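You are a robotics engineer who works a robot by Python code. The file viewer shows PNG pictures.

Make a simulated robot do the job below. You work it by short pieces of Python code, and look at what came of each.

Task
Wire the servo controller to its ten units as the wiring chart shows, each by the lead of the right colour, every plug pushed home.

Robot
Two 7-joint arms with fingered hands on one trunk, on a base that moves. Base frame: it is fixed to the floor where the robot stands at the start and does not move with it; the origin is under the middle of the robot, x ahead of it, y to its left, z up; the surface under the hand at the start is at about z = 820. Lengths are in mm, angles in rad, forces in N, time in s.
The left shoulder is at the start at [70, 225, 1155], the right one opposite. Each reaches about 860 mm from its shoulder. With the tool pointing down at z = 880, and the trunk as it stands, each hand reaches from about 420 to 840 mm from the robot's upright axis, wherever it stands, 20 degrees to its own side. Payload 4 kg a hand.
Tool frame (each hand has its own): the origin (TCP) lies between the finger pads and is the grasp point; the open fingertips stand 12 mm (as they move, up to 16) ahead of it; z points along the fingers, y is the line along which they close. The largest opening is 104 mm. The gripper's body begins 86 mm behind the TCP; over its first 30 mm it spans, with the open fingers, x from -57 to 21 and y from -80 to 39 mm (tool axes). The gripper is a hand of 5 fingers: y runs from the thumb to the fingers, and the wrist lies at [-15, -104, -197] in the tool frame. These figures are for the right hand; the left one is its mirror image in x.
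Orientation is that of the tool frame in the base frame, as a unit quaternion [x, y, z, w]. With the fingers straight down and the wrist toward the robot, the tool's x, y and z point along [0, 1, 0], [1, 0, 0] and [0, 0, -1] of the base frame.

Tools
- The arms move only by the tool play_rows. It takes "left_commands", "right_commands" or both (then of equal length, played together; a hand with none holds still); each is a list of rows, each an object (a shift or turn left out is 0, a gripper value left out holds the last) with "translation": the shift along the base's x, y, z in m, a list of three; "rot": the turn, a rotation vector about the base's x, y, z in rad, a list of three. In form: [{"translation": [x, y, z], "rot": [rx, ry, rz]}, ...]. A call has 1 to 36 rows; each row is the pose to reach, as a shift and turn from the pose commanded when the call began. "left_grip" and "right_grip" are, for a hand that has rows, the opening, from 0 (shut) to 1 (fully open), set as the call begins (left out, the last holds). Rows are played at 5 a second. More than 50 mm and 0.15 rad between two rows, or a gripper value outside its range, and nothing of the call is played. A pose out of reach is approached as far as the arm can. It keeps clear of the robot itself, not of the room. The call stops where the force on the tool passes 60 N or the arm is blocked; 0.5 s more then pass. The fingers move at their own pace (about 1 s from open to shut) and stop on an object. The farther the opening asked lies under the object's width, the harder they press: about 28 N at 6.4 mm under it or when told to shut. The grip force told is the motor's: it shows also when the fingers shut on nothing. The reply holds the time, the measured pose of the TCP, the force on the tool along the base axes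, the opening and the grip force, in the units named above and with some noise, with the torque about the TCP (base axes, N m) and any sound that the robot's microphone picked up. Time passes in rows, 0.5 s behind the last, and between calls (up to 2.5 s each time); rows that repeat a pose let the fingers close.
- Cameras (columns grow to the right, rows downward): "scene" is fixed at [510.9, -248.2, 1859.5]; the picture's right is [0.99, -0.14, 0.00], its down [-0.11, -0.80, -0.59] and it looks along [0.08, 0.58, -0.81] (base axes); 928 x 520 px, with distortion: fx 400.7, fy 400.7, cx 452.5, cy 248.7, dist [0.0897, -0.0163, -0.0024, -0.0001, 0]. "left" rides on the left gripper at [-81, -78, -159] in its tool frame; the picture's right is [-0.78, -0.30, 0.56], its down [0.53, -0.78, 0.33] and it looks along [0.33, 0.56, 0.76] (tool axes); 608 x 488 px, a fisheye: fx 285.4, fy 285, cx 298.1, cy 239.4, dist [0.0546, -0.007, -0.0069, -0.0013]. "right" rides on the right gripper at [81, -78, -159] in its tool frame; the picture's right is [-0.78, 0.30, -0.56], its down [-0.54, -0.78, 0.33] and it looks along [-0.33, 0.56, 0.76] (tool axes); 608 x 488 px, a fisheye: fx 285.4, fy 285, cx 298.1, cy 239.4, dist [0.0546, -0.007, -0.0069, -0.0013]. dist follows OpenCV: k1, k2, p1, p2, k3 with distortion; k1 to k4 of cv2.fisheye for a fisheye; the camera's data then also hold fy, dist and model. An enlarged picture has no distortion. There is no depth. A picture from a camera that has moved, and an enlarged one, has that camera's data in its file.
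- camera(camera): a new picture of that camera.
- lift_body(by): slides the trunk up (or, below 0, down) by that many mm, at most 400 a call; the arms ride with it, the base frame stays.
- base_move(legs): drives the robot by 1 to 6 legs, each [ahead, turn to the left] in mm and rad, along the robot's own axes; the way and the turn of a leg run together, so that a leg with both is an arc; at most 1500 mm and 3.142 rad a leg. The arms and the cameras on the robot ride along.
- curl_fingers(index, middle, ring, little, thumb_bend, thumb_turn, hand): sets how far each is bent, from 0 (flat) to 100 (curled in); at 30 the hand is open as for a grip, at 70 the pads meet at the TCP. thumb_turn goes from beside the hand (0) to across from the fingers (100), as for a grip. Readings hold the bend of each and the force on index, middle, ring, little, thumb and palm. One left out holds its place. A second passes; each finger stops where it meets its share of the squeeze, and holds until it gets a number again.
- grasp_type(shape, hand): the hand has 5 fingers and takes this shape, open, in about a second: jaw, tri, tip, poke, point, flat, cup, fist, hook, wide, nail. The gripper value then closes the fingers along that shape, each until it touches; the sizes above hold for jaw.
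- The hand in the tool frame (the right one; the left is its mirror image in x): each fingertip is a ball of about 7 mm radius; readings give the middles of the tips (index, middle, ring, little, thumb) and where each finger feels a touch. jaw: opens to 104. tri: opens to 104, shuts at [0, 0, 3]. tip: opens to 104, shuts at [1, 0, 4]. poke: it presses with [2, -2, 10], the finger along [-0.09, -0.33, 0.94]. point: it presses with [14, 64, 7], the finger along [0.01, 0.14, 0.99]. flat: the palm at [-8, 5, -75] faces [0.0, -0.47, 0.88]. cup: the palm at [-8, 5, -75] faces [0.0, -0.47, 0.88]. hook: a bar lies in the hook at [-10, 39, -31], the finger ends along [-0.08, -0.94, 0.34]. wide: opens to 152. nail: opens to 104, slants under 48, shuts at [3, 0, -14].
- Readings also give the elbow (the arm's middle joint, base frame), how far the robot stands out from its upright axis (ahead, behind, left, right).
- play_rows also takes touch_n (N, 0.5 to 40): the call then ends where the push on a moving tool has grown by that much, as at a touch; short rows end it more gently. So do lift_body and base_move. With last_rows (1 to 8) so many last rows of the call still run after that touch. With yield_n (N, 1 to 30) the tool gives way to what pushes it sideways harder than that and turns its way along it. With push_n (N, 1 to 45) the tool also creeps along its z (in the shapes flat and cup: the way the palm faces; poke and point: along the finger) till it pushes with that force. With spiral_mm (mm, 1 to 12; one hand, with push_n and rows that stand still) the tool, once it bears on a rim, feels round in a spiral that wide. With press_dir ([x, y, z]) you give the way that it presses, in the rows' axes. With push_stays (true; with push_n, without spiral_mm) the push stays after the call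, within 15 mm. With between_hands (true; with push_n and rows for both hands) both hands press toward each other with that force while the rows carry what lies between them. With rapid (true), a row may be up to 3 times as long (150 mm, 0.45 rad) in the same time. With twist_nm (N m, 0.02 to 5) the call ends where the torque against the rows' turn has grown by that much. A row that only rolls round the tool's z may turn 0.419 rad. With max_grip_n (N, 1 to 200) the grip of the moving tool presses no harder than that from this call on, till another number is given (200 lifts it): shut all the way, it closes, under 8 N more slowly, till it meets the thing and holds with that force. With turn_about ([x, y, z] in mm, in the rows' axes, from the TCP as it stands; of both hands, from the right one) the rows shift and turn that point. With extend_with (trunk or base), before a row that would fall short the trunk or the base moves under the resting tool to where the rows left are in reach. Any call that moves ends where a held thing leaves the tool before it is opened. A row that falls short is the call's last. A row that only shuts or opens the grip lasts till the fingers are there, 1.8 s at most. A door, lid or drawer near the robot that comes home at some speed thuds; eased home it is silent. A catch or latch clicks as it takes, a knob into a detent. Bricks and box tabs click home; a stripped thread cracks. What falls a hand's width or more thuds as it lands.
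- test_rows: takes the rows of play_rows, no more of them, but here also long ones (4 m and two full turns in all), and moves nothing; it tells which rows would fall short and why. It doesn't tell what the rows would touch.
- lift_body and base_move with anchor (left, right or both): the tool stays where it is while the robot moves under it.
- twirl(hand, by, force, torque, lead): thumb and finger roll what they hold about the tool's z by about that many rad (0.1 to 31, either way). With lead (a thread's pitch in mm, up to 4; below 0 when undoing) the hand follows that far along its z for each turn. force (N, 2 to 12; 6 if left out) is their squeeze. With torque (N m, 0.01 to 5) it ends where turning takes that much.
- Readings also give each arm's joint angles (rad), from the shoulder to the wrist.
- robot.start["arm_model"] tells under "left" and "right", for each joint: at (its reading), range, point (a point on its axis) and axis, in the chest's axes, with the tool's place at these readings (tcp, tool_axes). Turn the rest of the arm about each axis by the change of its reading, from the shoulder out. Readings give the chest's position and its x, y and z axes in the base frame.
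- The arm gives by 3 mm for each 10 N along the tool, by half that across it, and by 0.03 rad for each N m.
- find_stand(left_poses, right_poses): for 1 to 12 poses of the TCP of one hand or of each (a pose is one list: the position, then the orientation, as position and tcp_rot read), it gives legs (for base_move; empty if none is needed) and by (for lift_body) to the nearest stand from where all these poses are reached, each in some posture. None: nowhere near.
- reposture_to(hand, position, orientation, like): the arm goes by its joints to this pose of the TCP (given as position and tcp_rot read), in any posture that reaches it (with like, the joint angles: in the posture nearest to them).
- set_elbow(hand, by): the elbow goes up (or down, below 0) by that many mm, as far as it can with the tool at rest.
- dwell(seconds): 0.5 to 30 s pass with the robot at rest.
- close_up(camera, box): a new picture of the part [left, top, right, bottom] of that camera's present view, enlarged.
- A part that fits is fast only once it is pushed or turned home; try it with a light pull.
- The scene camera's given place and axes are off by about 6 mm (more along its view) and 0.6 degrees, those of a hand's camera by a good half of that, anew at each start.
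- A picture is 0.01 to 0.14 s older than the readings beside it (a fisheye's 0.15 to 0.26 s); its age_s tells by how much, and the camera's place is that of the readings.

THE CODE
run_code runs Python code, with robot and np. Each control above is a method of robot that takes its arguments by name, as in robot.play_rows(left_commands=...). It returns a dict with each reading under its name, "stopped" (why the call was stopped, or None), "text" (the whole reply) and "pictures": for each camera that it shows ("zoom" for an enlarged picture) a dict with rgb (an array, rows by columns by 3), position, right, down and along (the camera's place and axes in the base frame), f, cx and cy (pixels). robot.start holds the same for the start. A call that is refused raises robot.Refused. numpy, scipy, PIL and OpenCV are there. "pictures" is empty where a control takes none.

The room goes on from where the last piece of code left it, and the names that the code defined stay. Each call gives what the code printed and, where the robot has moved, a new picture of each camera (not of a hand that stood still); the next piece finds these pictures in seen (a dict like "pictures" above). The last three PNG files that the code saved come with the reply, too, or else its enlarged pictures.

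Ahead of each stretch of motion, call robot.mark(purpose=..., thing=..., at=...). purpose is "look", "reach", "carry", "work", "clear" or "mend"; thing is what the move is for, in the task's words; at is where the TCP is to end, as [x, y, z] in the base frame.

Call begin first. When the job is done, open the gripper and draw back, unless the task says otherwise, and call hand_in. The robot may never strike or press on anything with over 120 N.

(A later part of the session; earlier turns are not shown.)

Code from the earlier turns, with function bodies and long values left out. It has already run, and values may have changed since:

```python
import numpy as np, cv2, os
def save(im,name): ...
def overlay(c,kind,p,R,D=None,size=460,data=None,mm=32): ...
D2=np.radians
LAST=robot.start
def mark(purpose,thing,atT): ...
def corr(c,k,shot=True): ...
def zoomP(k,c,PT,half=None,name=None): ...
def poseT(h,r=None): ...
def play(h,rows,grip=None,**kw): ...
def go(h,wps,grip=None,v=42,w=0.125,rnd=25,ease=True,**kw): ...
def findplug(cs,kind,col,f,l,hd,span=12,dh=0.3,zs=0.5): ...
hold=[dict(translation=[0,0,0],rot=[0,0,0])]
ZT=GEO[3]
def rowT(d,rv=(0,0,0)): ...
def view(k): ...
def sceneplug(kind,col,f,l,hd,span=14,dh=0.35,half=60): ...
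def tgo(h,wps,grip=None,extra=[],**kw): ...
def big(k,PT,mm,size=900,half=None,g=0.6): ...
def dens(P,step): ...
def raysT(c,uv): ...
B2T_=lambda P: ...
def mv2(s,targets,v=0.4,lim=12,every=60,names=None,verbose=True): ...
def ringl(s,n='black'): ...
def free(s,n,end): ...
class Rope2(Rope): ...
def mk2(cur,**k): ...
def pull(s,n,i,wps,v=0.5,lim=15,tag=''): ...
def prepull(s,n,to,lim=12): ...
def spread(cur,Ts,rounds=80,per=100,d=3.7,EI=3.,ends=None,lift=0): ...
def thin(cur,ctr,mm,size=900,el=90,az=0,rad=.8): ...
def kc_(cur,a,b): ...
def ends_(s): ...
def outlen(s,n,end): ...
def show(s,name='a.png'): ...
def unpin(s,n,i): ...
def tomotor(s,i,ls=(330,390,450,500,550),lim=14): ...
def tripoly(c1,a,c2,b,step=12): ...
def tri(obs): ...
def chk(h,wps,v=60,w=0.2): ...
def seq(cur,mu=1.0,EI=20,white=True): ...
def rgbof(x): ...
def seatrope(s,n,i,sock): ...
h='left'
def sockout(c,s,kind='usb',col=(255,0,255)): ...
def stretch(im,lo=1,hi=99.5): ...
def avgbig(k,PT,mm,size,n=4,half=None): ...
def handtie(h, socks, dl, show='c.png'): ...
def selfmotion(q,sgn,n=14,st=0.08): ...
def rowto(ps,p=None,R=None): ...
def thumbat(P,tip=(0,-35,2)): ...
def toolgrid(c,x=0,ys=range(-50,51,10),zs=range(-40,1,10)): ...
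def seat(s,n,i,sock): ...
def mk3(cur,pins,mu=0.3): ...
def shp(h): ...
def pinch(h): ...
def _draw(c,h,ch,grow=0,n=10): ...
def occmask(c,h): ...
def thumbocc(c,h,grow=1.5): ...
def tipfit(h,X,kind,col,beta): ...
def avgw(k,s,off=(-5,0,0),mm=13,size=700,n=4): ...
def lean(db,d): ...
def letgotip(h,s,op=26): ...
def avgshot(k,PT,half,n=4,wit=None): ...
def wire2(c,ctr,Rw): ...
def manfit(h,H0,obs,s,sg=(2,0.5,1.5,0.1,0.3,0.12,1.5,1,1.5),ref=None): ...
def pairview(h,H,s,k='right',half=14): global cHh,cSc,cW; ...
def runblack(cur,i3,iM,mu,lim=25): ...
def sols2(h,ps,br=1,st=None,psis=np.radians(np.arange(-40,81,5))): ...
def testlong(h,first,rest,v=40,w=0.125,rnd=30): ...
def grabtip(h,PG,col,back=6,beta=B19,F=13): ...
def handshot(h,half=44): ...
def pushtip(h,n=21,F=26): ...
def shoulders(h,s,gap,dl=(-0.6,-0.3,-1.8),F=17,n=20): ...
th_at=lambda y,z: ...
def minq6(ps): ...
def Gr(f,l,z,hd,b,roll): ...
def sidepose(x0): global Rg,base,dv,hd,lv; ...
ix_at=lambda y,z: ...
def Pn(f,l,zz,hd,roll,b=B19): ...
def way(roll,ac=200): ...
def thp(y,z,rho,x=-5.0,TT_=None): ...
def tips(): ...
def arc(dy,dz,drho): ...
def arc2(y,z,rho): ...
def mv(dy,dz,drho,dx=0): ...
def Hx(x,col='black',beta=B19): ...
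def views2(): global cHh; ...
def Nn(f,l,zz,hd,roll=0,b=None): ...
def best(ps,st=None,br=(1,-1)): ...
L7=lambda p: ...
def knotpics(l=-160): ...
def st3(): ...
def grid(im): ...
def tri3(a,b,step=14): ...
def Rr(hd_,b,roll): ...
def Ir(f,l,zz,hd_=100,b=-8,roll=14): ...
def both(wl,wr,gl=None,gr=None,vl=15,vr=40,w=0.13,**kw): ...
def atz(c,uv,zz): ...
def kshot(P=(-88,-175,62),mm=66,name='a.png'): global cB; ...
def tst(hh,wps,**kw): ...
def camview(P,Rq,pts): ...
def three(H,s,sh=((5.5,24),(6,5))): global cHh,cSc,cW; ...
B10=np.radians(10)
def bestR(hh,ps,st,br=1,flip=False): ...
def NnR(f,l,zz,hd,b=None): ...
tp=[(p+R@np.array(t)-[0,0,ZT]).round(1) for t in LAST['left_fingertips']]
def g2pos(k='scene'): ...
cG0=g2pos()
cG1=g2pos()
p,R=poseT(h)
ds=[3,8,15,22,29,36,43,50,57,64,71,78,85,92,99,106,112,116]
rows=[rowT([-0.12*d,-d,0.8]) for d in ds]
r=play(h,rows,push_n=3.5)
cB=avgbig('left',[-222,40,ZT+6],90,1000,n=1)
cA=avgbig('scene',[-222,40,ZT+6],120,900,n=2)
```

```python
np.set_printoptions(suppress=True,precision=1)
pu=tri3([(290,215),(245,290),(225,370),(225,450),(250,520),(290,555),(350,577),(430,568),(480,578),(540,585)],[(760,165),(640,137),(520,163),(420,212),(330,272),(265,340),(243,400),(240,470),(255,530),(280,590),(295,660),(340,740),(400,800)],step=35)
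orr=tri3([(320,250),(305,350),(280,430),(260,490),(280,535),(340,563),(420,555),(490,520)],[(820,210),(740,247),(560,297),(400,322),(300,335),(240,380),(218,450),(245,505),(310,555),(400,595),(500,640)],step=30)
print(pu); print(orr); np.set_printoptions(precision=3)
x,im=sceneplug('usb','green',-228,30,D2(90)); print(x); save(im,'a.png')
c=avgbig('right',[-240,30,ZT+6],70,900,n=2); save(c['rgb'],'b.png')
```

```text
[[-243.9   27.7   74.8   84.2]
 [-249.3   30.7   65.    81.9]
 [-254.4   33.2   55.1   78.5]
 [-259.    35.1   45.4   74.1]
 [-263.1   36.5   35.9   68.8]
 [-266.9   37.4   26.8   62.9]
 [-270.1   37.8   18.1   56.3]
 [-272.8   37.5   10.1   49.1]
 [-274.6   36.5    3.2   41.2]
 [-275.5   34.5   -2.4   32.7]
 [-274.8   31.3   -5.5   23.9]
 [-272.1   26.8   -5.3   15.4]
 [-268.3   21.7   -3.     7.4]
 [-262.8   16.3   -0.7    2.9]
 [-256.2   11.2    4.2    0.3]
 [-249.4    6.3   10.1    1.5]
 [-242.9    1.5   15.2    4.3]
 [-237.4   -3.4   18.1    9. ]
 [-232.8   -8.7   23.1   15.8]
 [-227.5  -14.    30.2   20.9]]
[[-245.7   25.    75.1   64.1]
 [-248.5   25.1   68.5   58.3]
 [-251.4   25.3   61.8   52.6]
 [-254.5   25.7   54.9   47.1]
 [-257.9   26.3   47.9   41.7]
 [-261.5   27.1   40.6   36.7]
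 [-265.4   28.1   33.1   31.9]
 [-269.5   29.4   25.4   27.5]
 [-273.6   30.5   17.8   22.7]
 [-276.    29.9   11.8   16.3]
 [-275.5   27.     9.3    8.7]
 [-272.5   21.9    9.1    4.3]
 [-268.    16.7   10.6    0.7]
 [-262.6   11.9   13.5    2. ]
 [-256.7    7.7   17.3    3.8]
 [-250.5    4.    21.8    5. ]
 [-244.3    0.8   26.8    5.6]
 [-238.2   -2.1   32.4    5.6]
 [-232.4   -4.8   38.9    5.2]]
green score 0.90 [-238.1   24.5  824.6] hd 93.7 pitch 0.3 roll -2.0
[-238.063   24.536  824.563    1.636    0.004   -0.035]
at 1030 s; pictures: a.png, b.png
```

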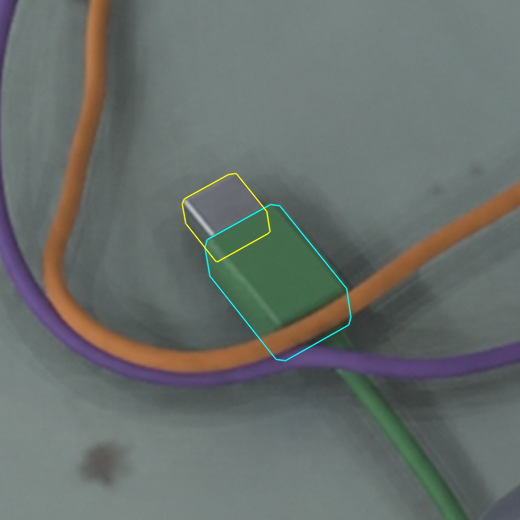

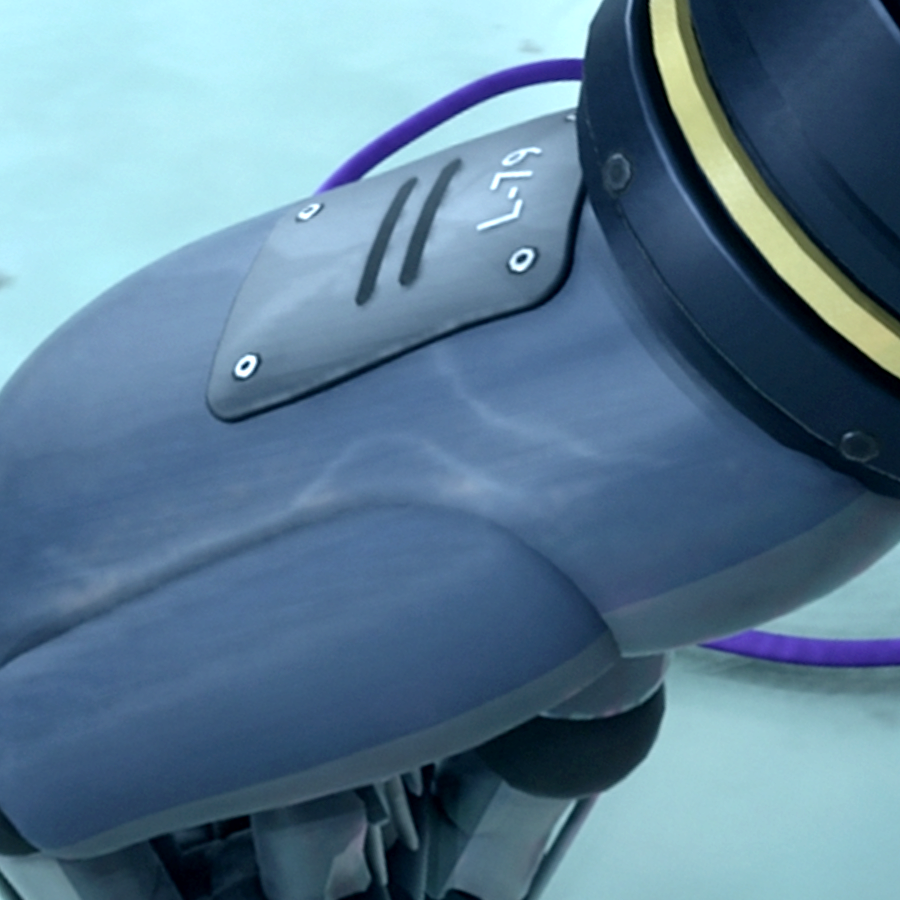

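```python
def tri4(c1,a,c2,b,step=30,zr=(-3,45)):
    a=dens(np.array(a,float),step); b=dens(np.array(b,float),2); d1=raysT(c1,a)[:,None]; d2=raysT(c2,b)[None]; o1=B2T_(c1['position']); o2=B2T_(c2['position']); w=o2-o1
    c=(d1*d2).sum(-1); t1=((d1@w)-c*(d2@w))/(1-c*c); t2=(c*(d1@w)-(d2@w))/(1-c*c); P1=o1+d1*t1[...,None]; P2=o2+d2*t2[...,None]; e=np.linalg.norm(P1-P2,axis=-1); M=(P1+P2)/2-[0,0,ZT]
    e=e+100*((M[...,2]<zr[0])|(M[...,2]>zr[1])); j=e.argmin(1); i=np.arange(len(a)); return np.c_[M[i,j],e[i,j]].round(1)
print(tri4(cA,[(290,215),(245,290),(225,370),(225,450),(250,520),(290,555),(350,577),(430,568),(480,578),(540,585)],cB,[(810,192),(760,165),(700,143),(640,137),(520,163),(420,212),(330,272),(265,340),(243,400),(240,470),(255,530),(280,590),(295,660),(340,740),(400,800)]))
print(tri4(cA,[(320,250),(305,350),(280,430),(260,490),(280,535),(340,563),(420,555),(490,520)],cB,[(820,210),(740,247),(560,297),(400,322),(300,335),(240,380),(218,450),(245,505),(310,555),(400,595),(500,640)]))
```

```text
[[-237.5  111.1   33.6    0.1]
 [-244.6  106.6   32.2    0.1]
 [-251.   101.9   30.2    0. ]
 [-256.8   96.5   28.1    0.1]
 [-262.1   90.6   25.7    0. ]
 [-266.7   84.4   23.     0.1]
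 [-270.7   78.1   20.2    0. ]
 [-274.4   71.1   17.7    0.1]
 [-277.3   63.9   15.3    0.1]
 [-279.5   56.2   13.1    0. ]
 [-280.6   48.5   10.8    0.1]
 [-280.4   40.9    8.3    0.1]
 [-278.3   33.9    5.9    0.1]
 [-274.3   27.5    3.9    0.2]
 [-269.6   21.6    2.4    0.1]
 [-264.    16.5    1.9    0.1]
 [-257.7   12.     4.     0.1]
 [-251.2    8.     7.3    0.1]
 [-244.6    4.4    9.8    0.1]
 [-238.1    0.5    9.9    0. ]
 [-232.3   -4.3    8.9    0. ]
 [-226.1   -8.3    7.7    0. ]
 [-219.2  -11.3    7.8    0. ]]
[[-224.9  121.8    1.2    0.1]
 [-230.1  111.8    2.1    0.1]
 [-235.5  101.9    3.2    0. ]
 [-241.    92.4    4.2    0.1]
 [-246.8   83.1    5.4    0. ]
 [-252.8   74.4    6.5    0.1]
 [-259.2   65.8    7.8    0.1]
 [-266.    57.5    9.4    0. ]
 [-272.3   49.1   10.9    0. ]
 [-276.2   40.1   11.1    0. ]
 [-276.1   31.2   10.7    0.1]
 [-273.    23.3   10.7    0.1]
 [-268.1   16.8   11.1    0. ]
 [-261.9   12.4   11.1    0. ]
 [-254.6   10.1   10.3    0. ]
 [-246.6    9.7    9.     0. ]
 [-238.1   11.1    6.6    0. ]
 [-229.    14.5    3.     0. ]
 [-221.9   14.3    6.3    0. ]]
at 1030 s; pictures: none, as the robot has not moved
```

```python
wps=[Pn(-238,-103,24,87,0,b=B10),Pn(-262,-20,40,93,0,b=B10),Pn(-278,44,32,98,0,b=B10)]
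mark('reach','orange and purple leads lying over the green plug',Pn(-278,44,10,98,0,b=B10)[0])
r=tgo(h,wps,grip=17/104,v=30,rnd=15)
p,R=poseT(h); tp=[(p+R@np.array(t)-[0,0,ZT]).round(1) for t in LAST['left_fingertips']]; print(tp[0],tp[4])
cB=big('left',[-270,40,ZT+10],45,900); save(grid(cB['rgb']),'a.png')
cA=avgbig('right',[-265,40,ZT+14],45,900,n=2); save(grid(cA['rgb']),'b.png')
```

```text
t1032.2 left at [-277.2   40.8  851.7] F(tab) [-0.5 -0.2  0. ] open 17.0 grip 0.1 q [-0.72  2.07  0.1   2.03 -0.9   1.25  0.98] | stopped: None | left joints allow a turn about the tool's z of: [2.094, -2.094]
[-293.6   40.2   29.2] [-260.7   43.3   30.3]
at 1032 s; pictures: scene, left, a.png, b.png
```

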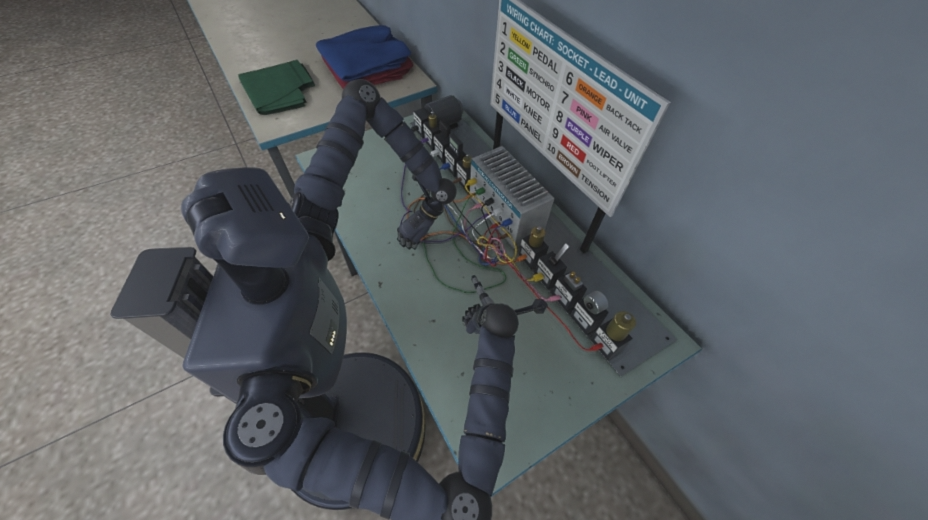

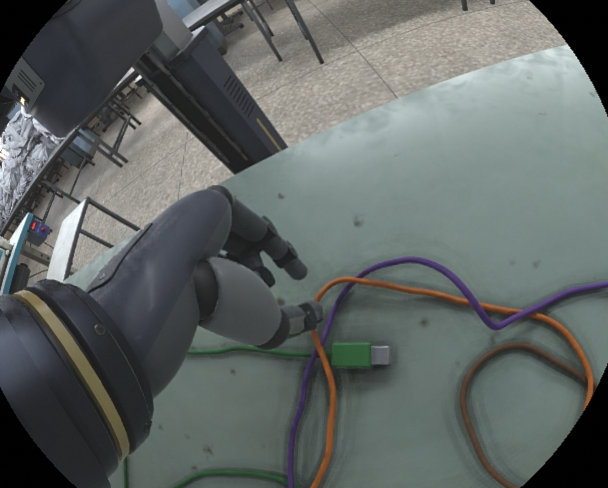

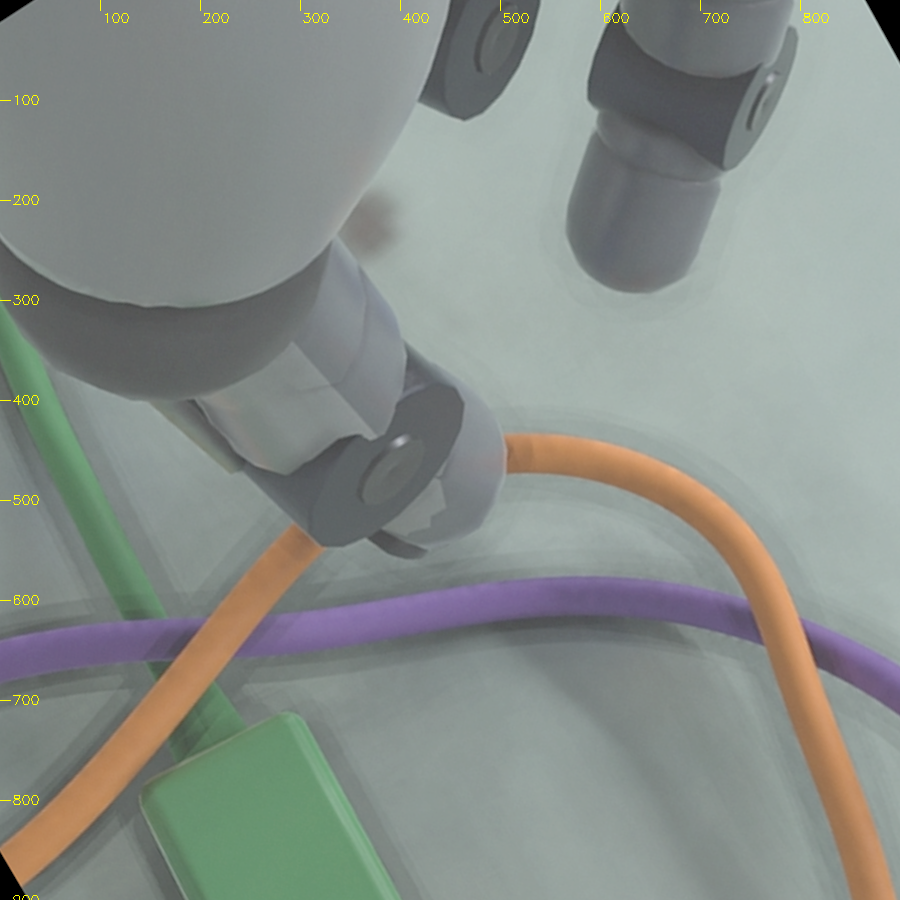

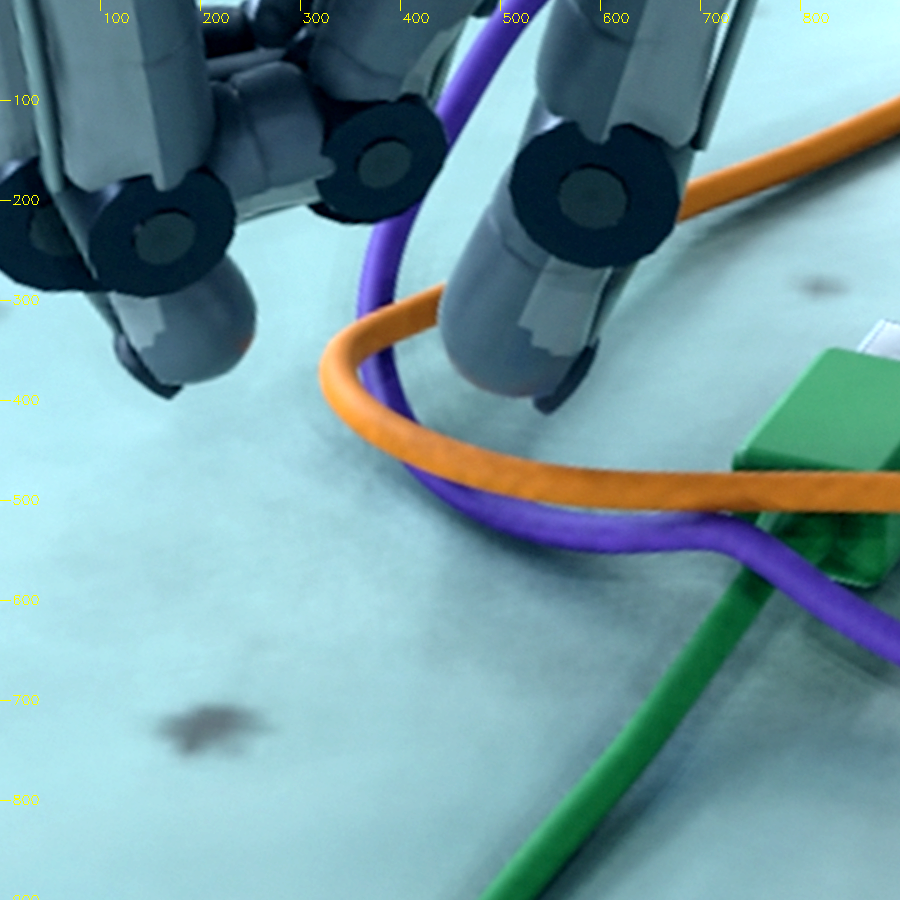

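```python
print('purple');print(tri4(cB,[(0,660),(150,637),(300,630),(420,607),(560,595),(700,608),(800,637),(895,680)],cA,[(895,640),(800,580),(720,532),(600,533),(480,510),(410,445),(380,370),(377,290),(400,200),(460,110),(530,5)],step=50,zr=(-3,35)))
print('orange');print(tri4(cB,[(10,855),(120,755),(230,620),(310,535),(400,480),(510,455),(600,458),(700,505),(770,590),(820,730),(870,890)],cA,[(895,492),(700,492),(520,480),(400,435),(340,380),(360,330),(440,300),(690,200),(895,115)],step=50,zr=(-3,35)))
c=corr(zoomP(h,view(h),[-235,45,ZT+6],52),h); c['occ']=occmask(c,h); x,pr=findplug([c],'usb','green',-236,40,D2(96),span=16,dh=0.3); save(overlay(c,'usb',*pr,size=600,mm=40),'a.png')
```

```text
purple
[[-223.9   25.3    7.5    0. ]
 [-227.7   27.9    8.8    0. ]
 [-231.4   30.9    9.8    0.1]
 [-234.8   33.9    9.9    0.1]
 [-238.4   36.7    9.1    0.1]
 [-242.2   39.2    7.5    0. ]
 [-246.1   41.6    5.5    0. ]
 [-250.5   43.7    3.7    0. ]
 [-254.8   45.8    2.3    0.1]
 [-259.2   48.1    1.4    0. ]
 [-263.3   50.8    1.1    0. ]
 [-267.    53.9    1.2    0. ]
 [-270.3   57.5    2.     0. ]
 [-273.2   61.3    3.1    0.1]
 [-275.6   65.3    4.8    0.1]
 [-277.5   69.7    7.2    0. ]
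 [-278.6   74.3   10.2    0. ]
 [-273.7   81.    27.4    0. ]
 [-278.    83.8   19.3    0.7]
 [-279.2   87.7   17.9    2. ]]
orange
[[-216.4   42.3   11.8    8.2]
 [-218.6   42.7   11.6    3.9]
 [-221.    42.7   11.7    0.1]
 [-225.5   42.1   11.8    0. ]
 [-230.    41.4   11.8    0. ]
 [-234.7   40.5   11.7    0.1]
 [-239.3   39.6   11.8    0.1]
 [-244.    38.7   11.8    0.1]
 [-248.9   38.1   11.9    0. ]
 [-253.7   37.9   12.     0.1]
 [-252.2   46.7   34.8    0. ]
 [-257.2   46.9   32.     0. ]
 [-262.2   47.7   29.1    0. ]
 [-267.    49.1   26.2    0. ]
 [-275.3   47.8   13.4    0. ]
 [-278.2   51.7   14.2    0. ]
 [-279.3   56.4   15.5    1. ]
 [-280.7   60.6   13.5    2.3]
 [-281.6   65.    11.4    2.7]
 [-282.2   69.3    8.8    2.1]
 [-282.3   73.5    6.2    0.6]
 [-279.8   78.2    7.5    0. ]
 [-277.5   82.3    6.9    0. ]
 [-275.2   86.3    6.     0.1]
 [-272.9   90.2    5.1    0.1]
 [-270.6   94.2    4.5    0. ]
 [-268.7   98.2    3.6    0.1]]
green score 0.82 [-229.7   57.8  824.6] hd 74.7 pitch -0.3 roll -0.3
at 1032 s; pictures: a.png
```

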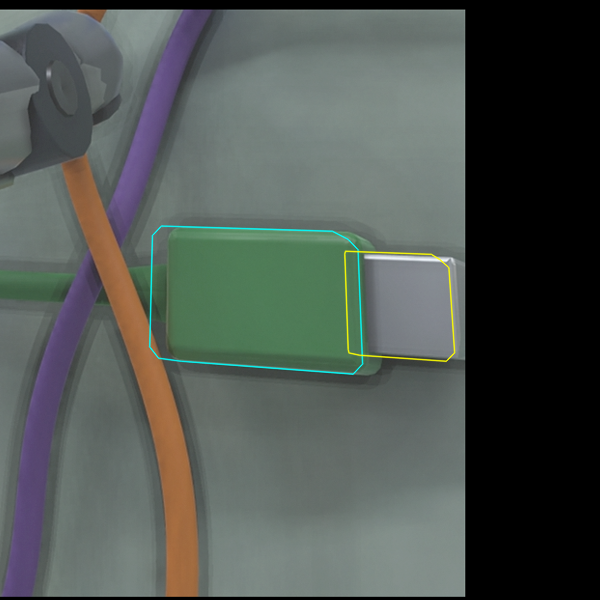

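```python
mark('reach','orange and purple leads lying over the green plug',Pn(-279.5,77,13,86,0,b=B10)[0])
r=go(h,[Pn(-279.5,75,30,86,0,b=B10),Pn(-279.5,77,13,86,0,b=B10)],v=12,w=0.06,rnd=10)
p,R=poseT(h); tp=[(p+R@np.array(t)-[0,0,ZT]).round(1) for t in LAST['left_fingertips']]; print(tp[0],tp[4])
cB=big('left',[-279,77,ZT+12],32,800); cA=avgbig('right',[-279,77,ZT+14],32,800,n=2); save(np.hstack([cB['rgb'],cA['rgb']]),'a.png')
```

```text
t1034.0 left at [-280.5   78.5  835.2] F(tab) [ 0.4 -0.2 -0.7] open 17.0 grip 0.0 q [-0.73  2.06  0.04  2.04 -1.04  1.28  0.84] | stopped: None | left joints allow a turn about the tool's z of: [1.745, -2.443]
[-296.7   81.3   12.8] [-263.8   77.5   13.7]
at 1034 s; pictures: scene, left, a.png
```

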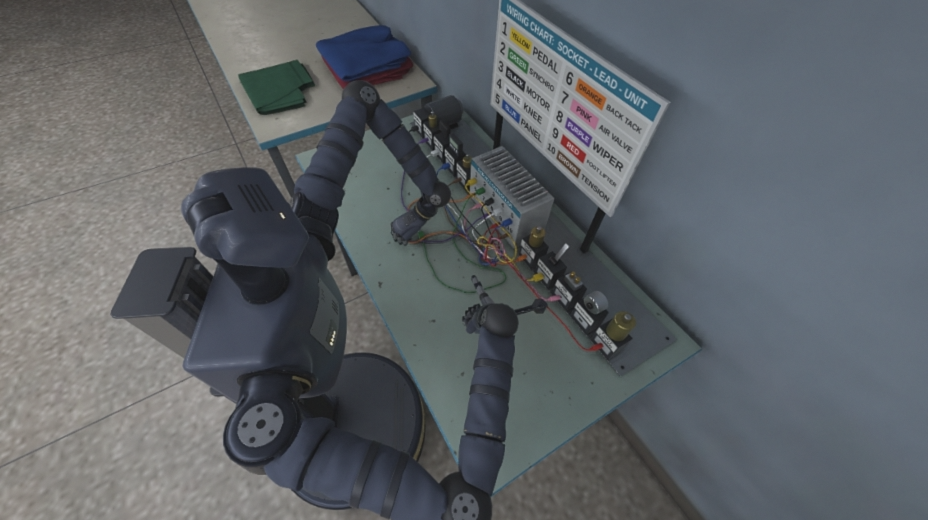

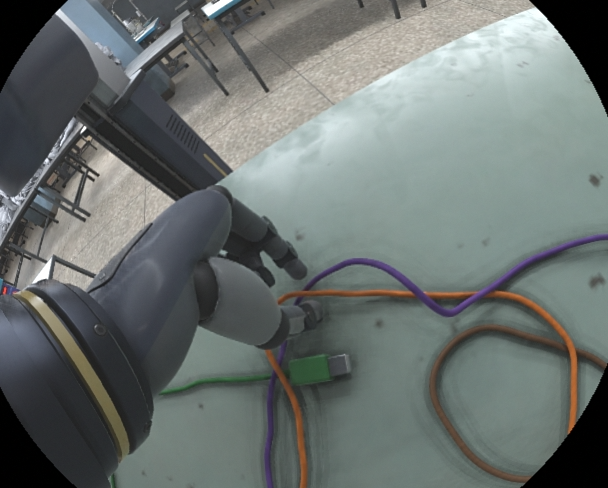

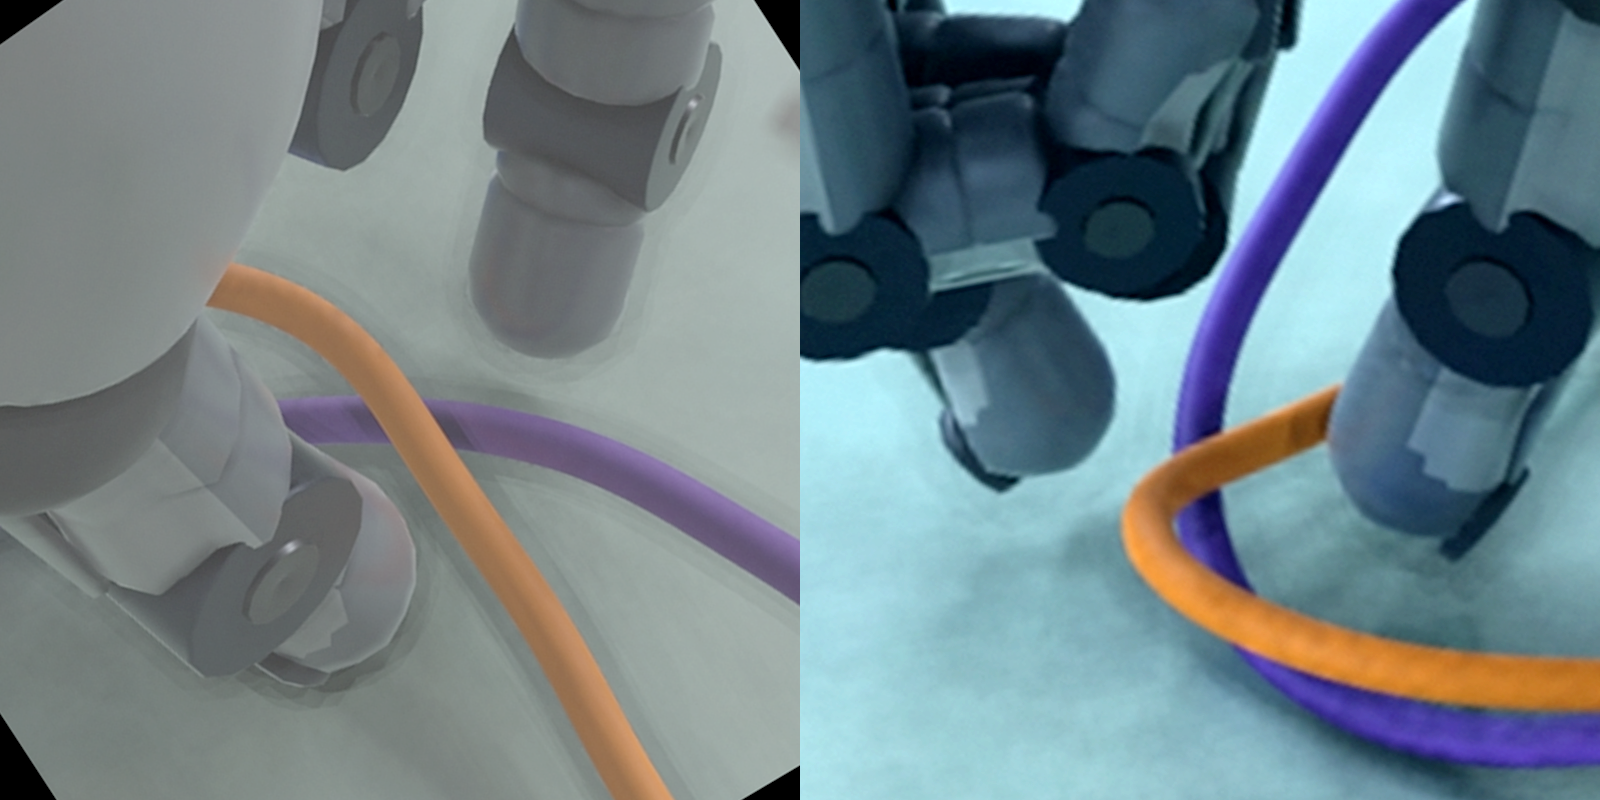

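```python
r=play(h,[rowT([0,1,-1.5])]*4,grip=0.0,max_grip_n=10); print(r['left_finger forces'])
mark('carry','orange and purple leads off the green plug',Pn(-205,150,22,86,0,b=B10)[0])
r=go(h,[Pn(-272,84,48,86,0,b=B10)],v=10,w=0.06); print(r['left_finger forces'])
cB=big('left',[-250,70,ZT+25],60,800); cA=avgbig('right',[-250,70,ZT+25],60,800,n=2); save(np.hstack([cB['rgb'],cA['rgb']]),'a.png')
```

```text
t1035.3 left at [-281.    78.7  834.3] F(tab) [ 0.3 -0.4  0.1] open 0.0 grip 5.1 q [-0.72  2.06  0.03  2.04 -1.05  1.28  0.84] | stopped: None | left_mean force: [0.33, 0.24, -0.05] ; right_mean force: [0.07, -0.07, 0.09] ; left joints allow a turn about the tool's z of: [1.745, -2.443]
[0.0, 0.0, 0.1, 0.0, 0.0, 0.0]
t1037.0 left at [-272.1   81.7  871.4] F(tab) [ 1.  -0.2  0.4] open 0.0 grip 10.1 q [-0.56  2.06 -0.03  2.05 -1.    1.38  0.82] | stopped: None | left joints allow a turn about the tool's z of: [1.745, -2.443]
[0.0, 0.1, 0.1, 0.1, 0.0, 0.0]
at 1037 s; pictures: scene, left, a.png
```

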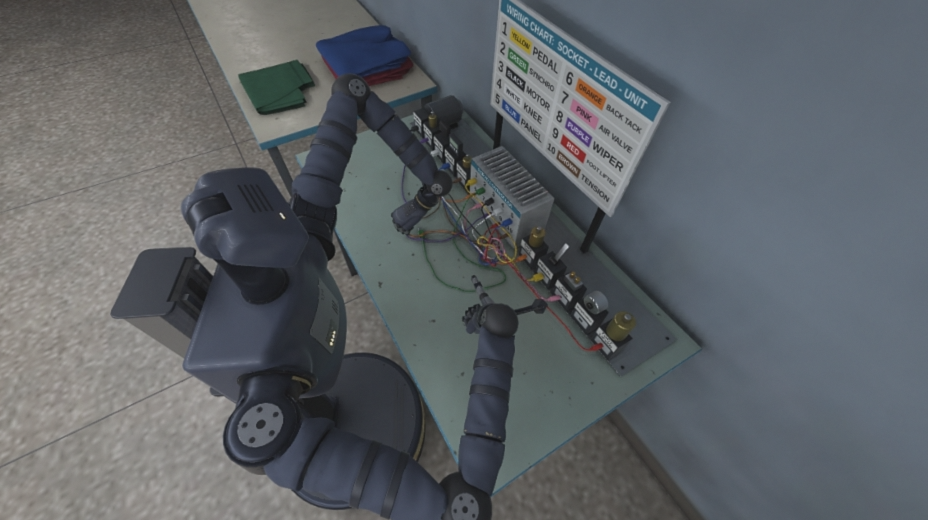

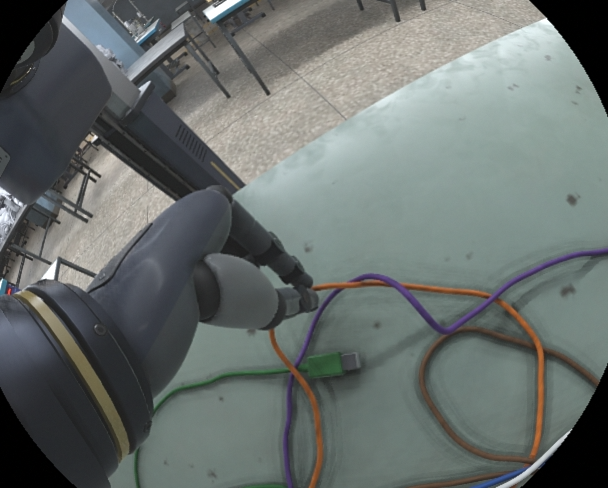

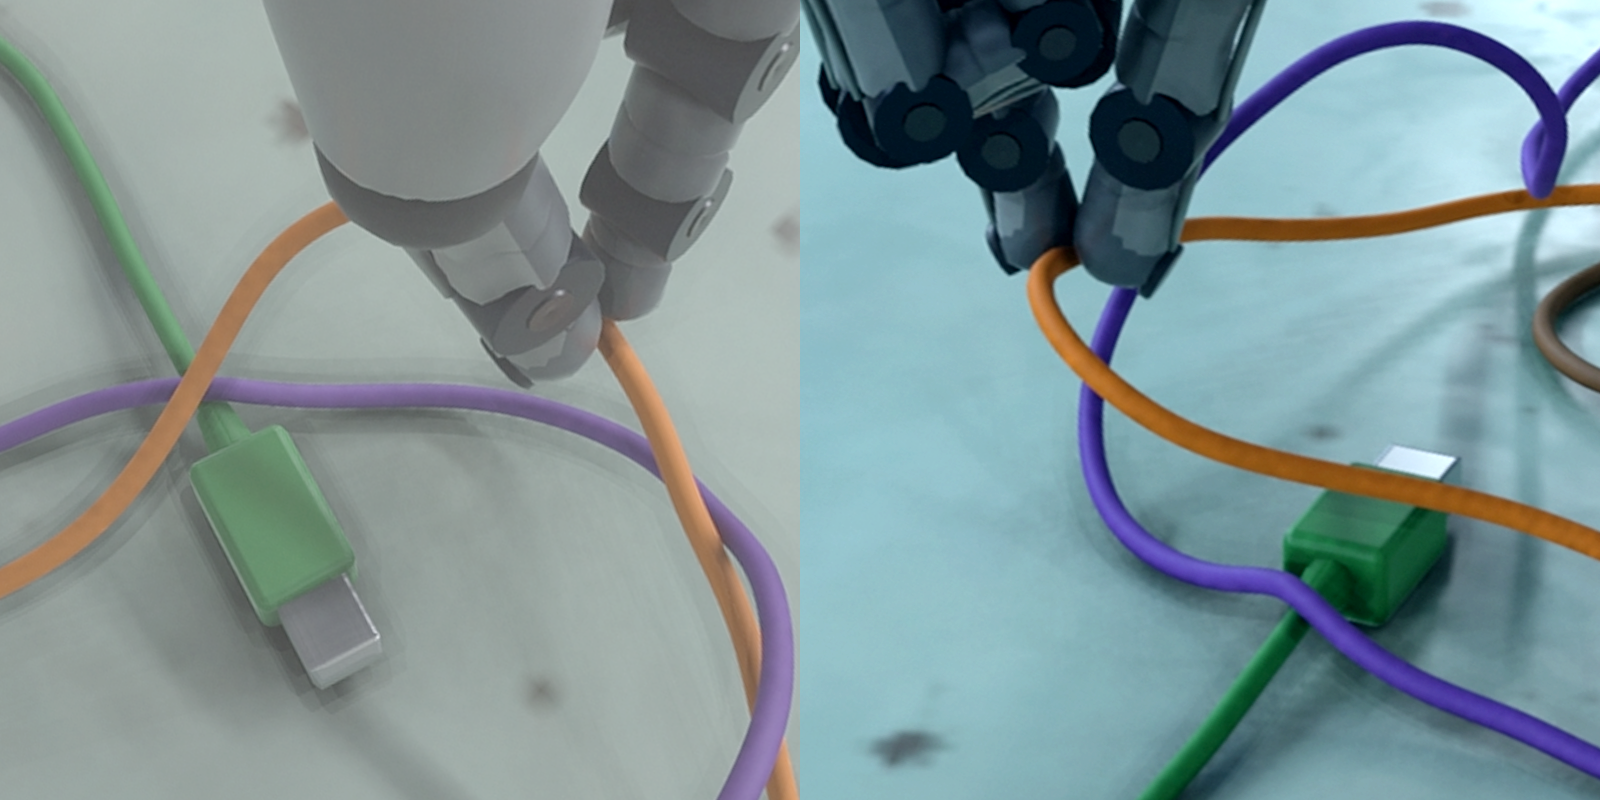

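```python
wps=[Pn(-228,88,50,86,0,b=B10),Pn(-186,120,44,86,0,b=B10),Pn(-174,165,20,86,0,b=B10)]
mark('carry','orange lead off the green plug',wps[-1][0])
r=tgo(h,wps,v=22,rnd=25)
cB=big('left',[-210,110,ZT+10],110,900); cA=avgbig('right',[-210,100,ZT+15],100,900,n=2); save(grid(cB['rgb']),'a.png'); save(grid(cA['rgb']),'b.png')
```

```text
t1039.2 left at [-174.6  164.6  841.2] F(tab) [-0.7 -0.1 -0.1] open 0.0 grip 10.0 q [-0.8   2.03  0.06  1.58 -1.01  1.47  0.44] | stopped: None | left joints allow a turn about the tool's z of: [5.411, -4.887]
at 1039 s; pictures: scene, left, a.png, b.png
```

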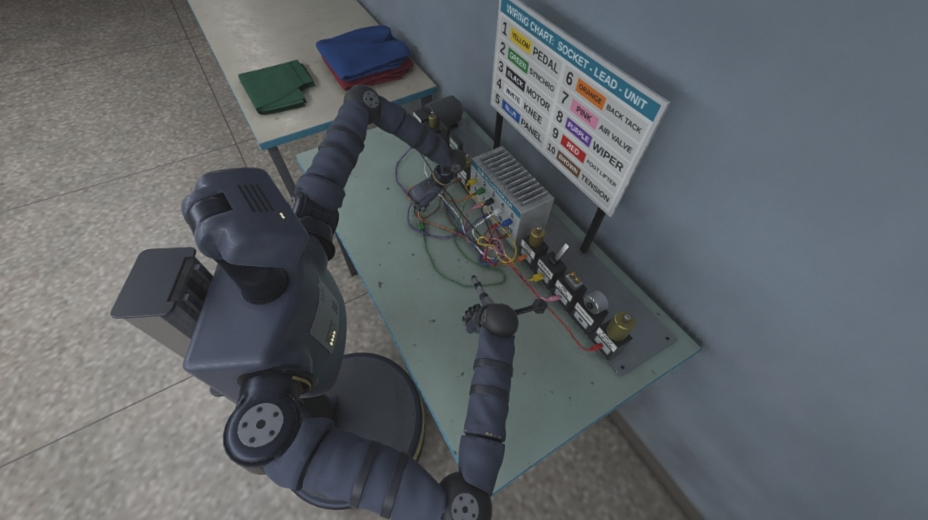

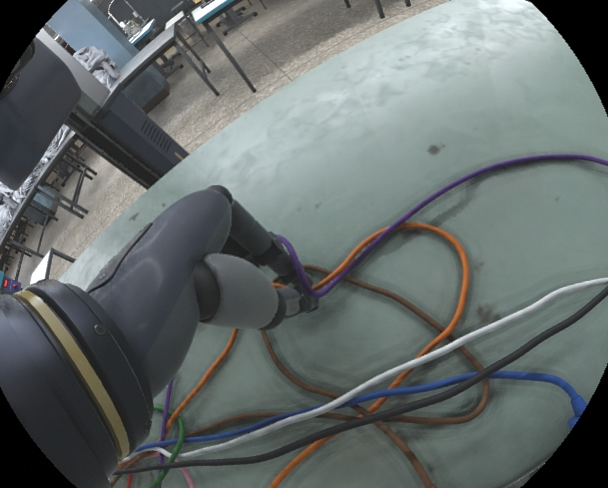

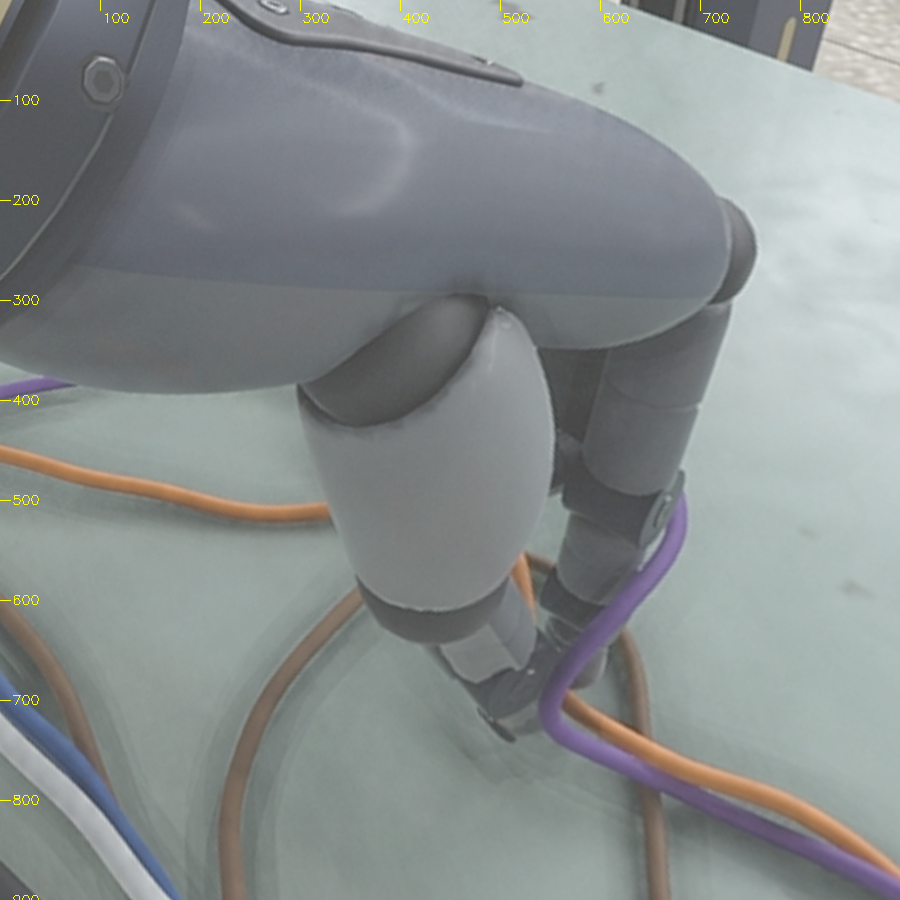

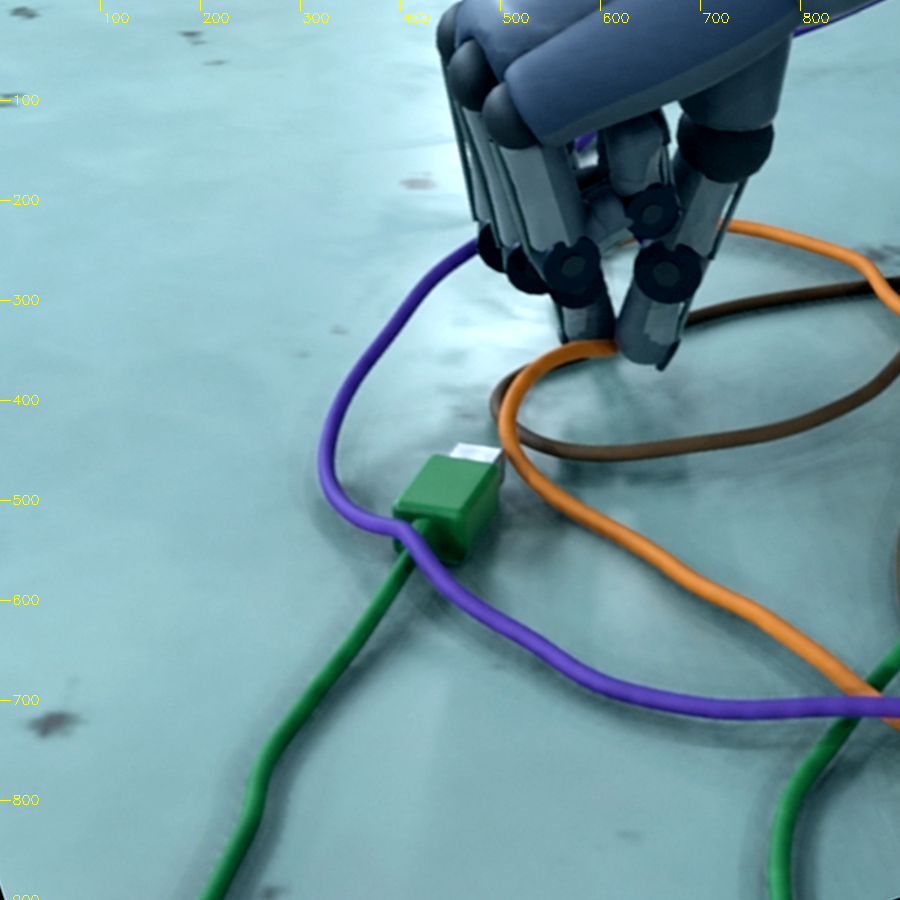

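```python
mark('reach','purple lead lying over the green plug',Pn(-235,135,25,70,0,b=B10)[0])
r=play(h,[rowT([0,0,0]),rowT([0,-2,3])],grip=16/104)
wps=[Pn(-180,150,60,84,0,b=B10),Pn(-225,125,72,76,0,b=B10)]
r=tgo(h,wps,v=22,rnd=25)
cB=big('left',[-225,125,ZT+15],85,900); cA=avgbig('right',[-225,120,ZT+20],80,900,n=2); save(grid(cB['rgb']),'a.png'); save(grid(cA['rgb']),'b.png')
```

```text
t1040.5 left at [-175.2  161.6  843.3] F(tab) [0.7 0.1 0.3] open 16.5 grip 0.1 q [-0.79  2.04  0.06  1.58 -1.    1.48  0.45] | stopped: None | left joints allow a turn about the tool's z of: [5.411, -4.712]
t1042.4 left at [-222.6  123.6  894.8] F(tab) [-0.4 -0.4  1. ] open 16.6 grip 0.2 q [-0.47  2.06 -0.07  1.92 -1.08  1.54  0.55] | stopped: None | left joints allow a turn about the tool's z of: [1.92, -3.142]
at 1042 s; pictures: scene, left, a.png, b.png
```

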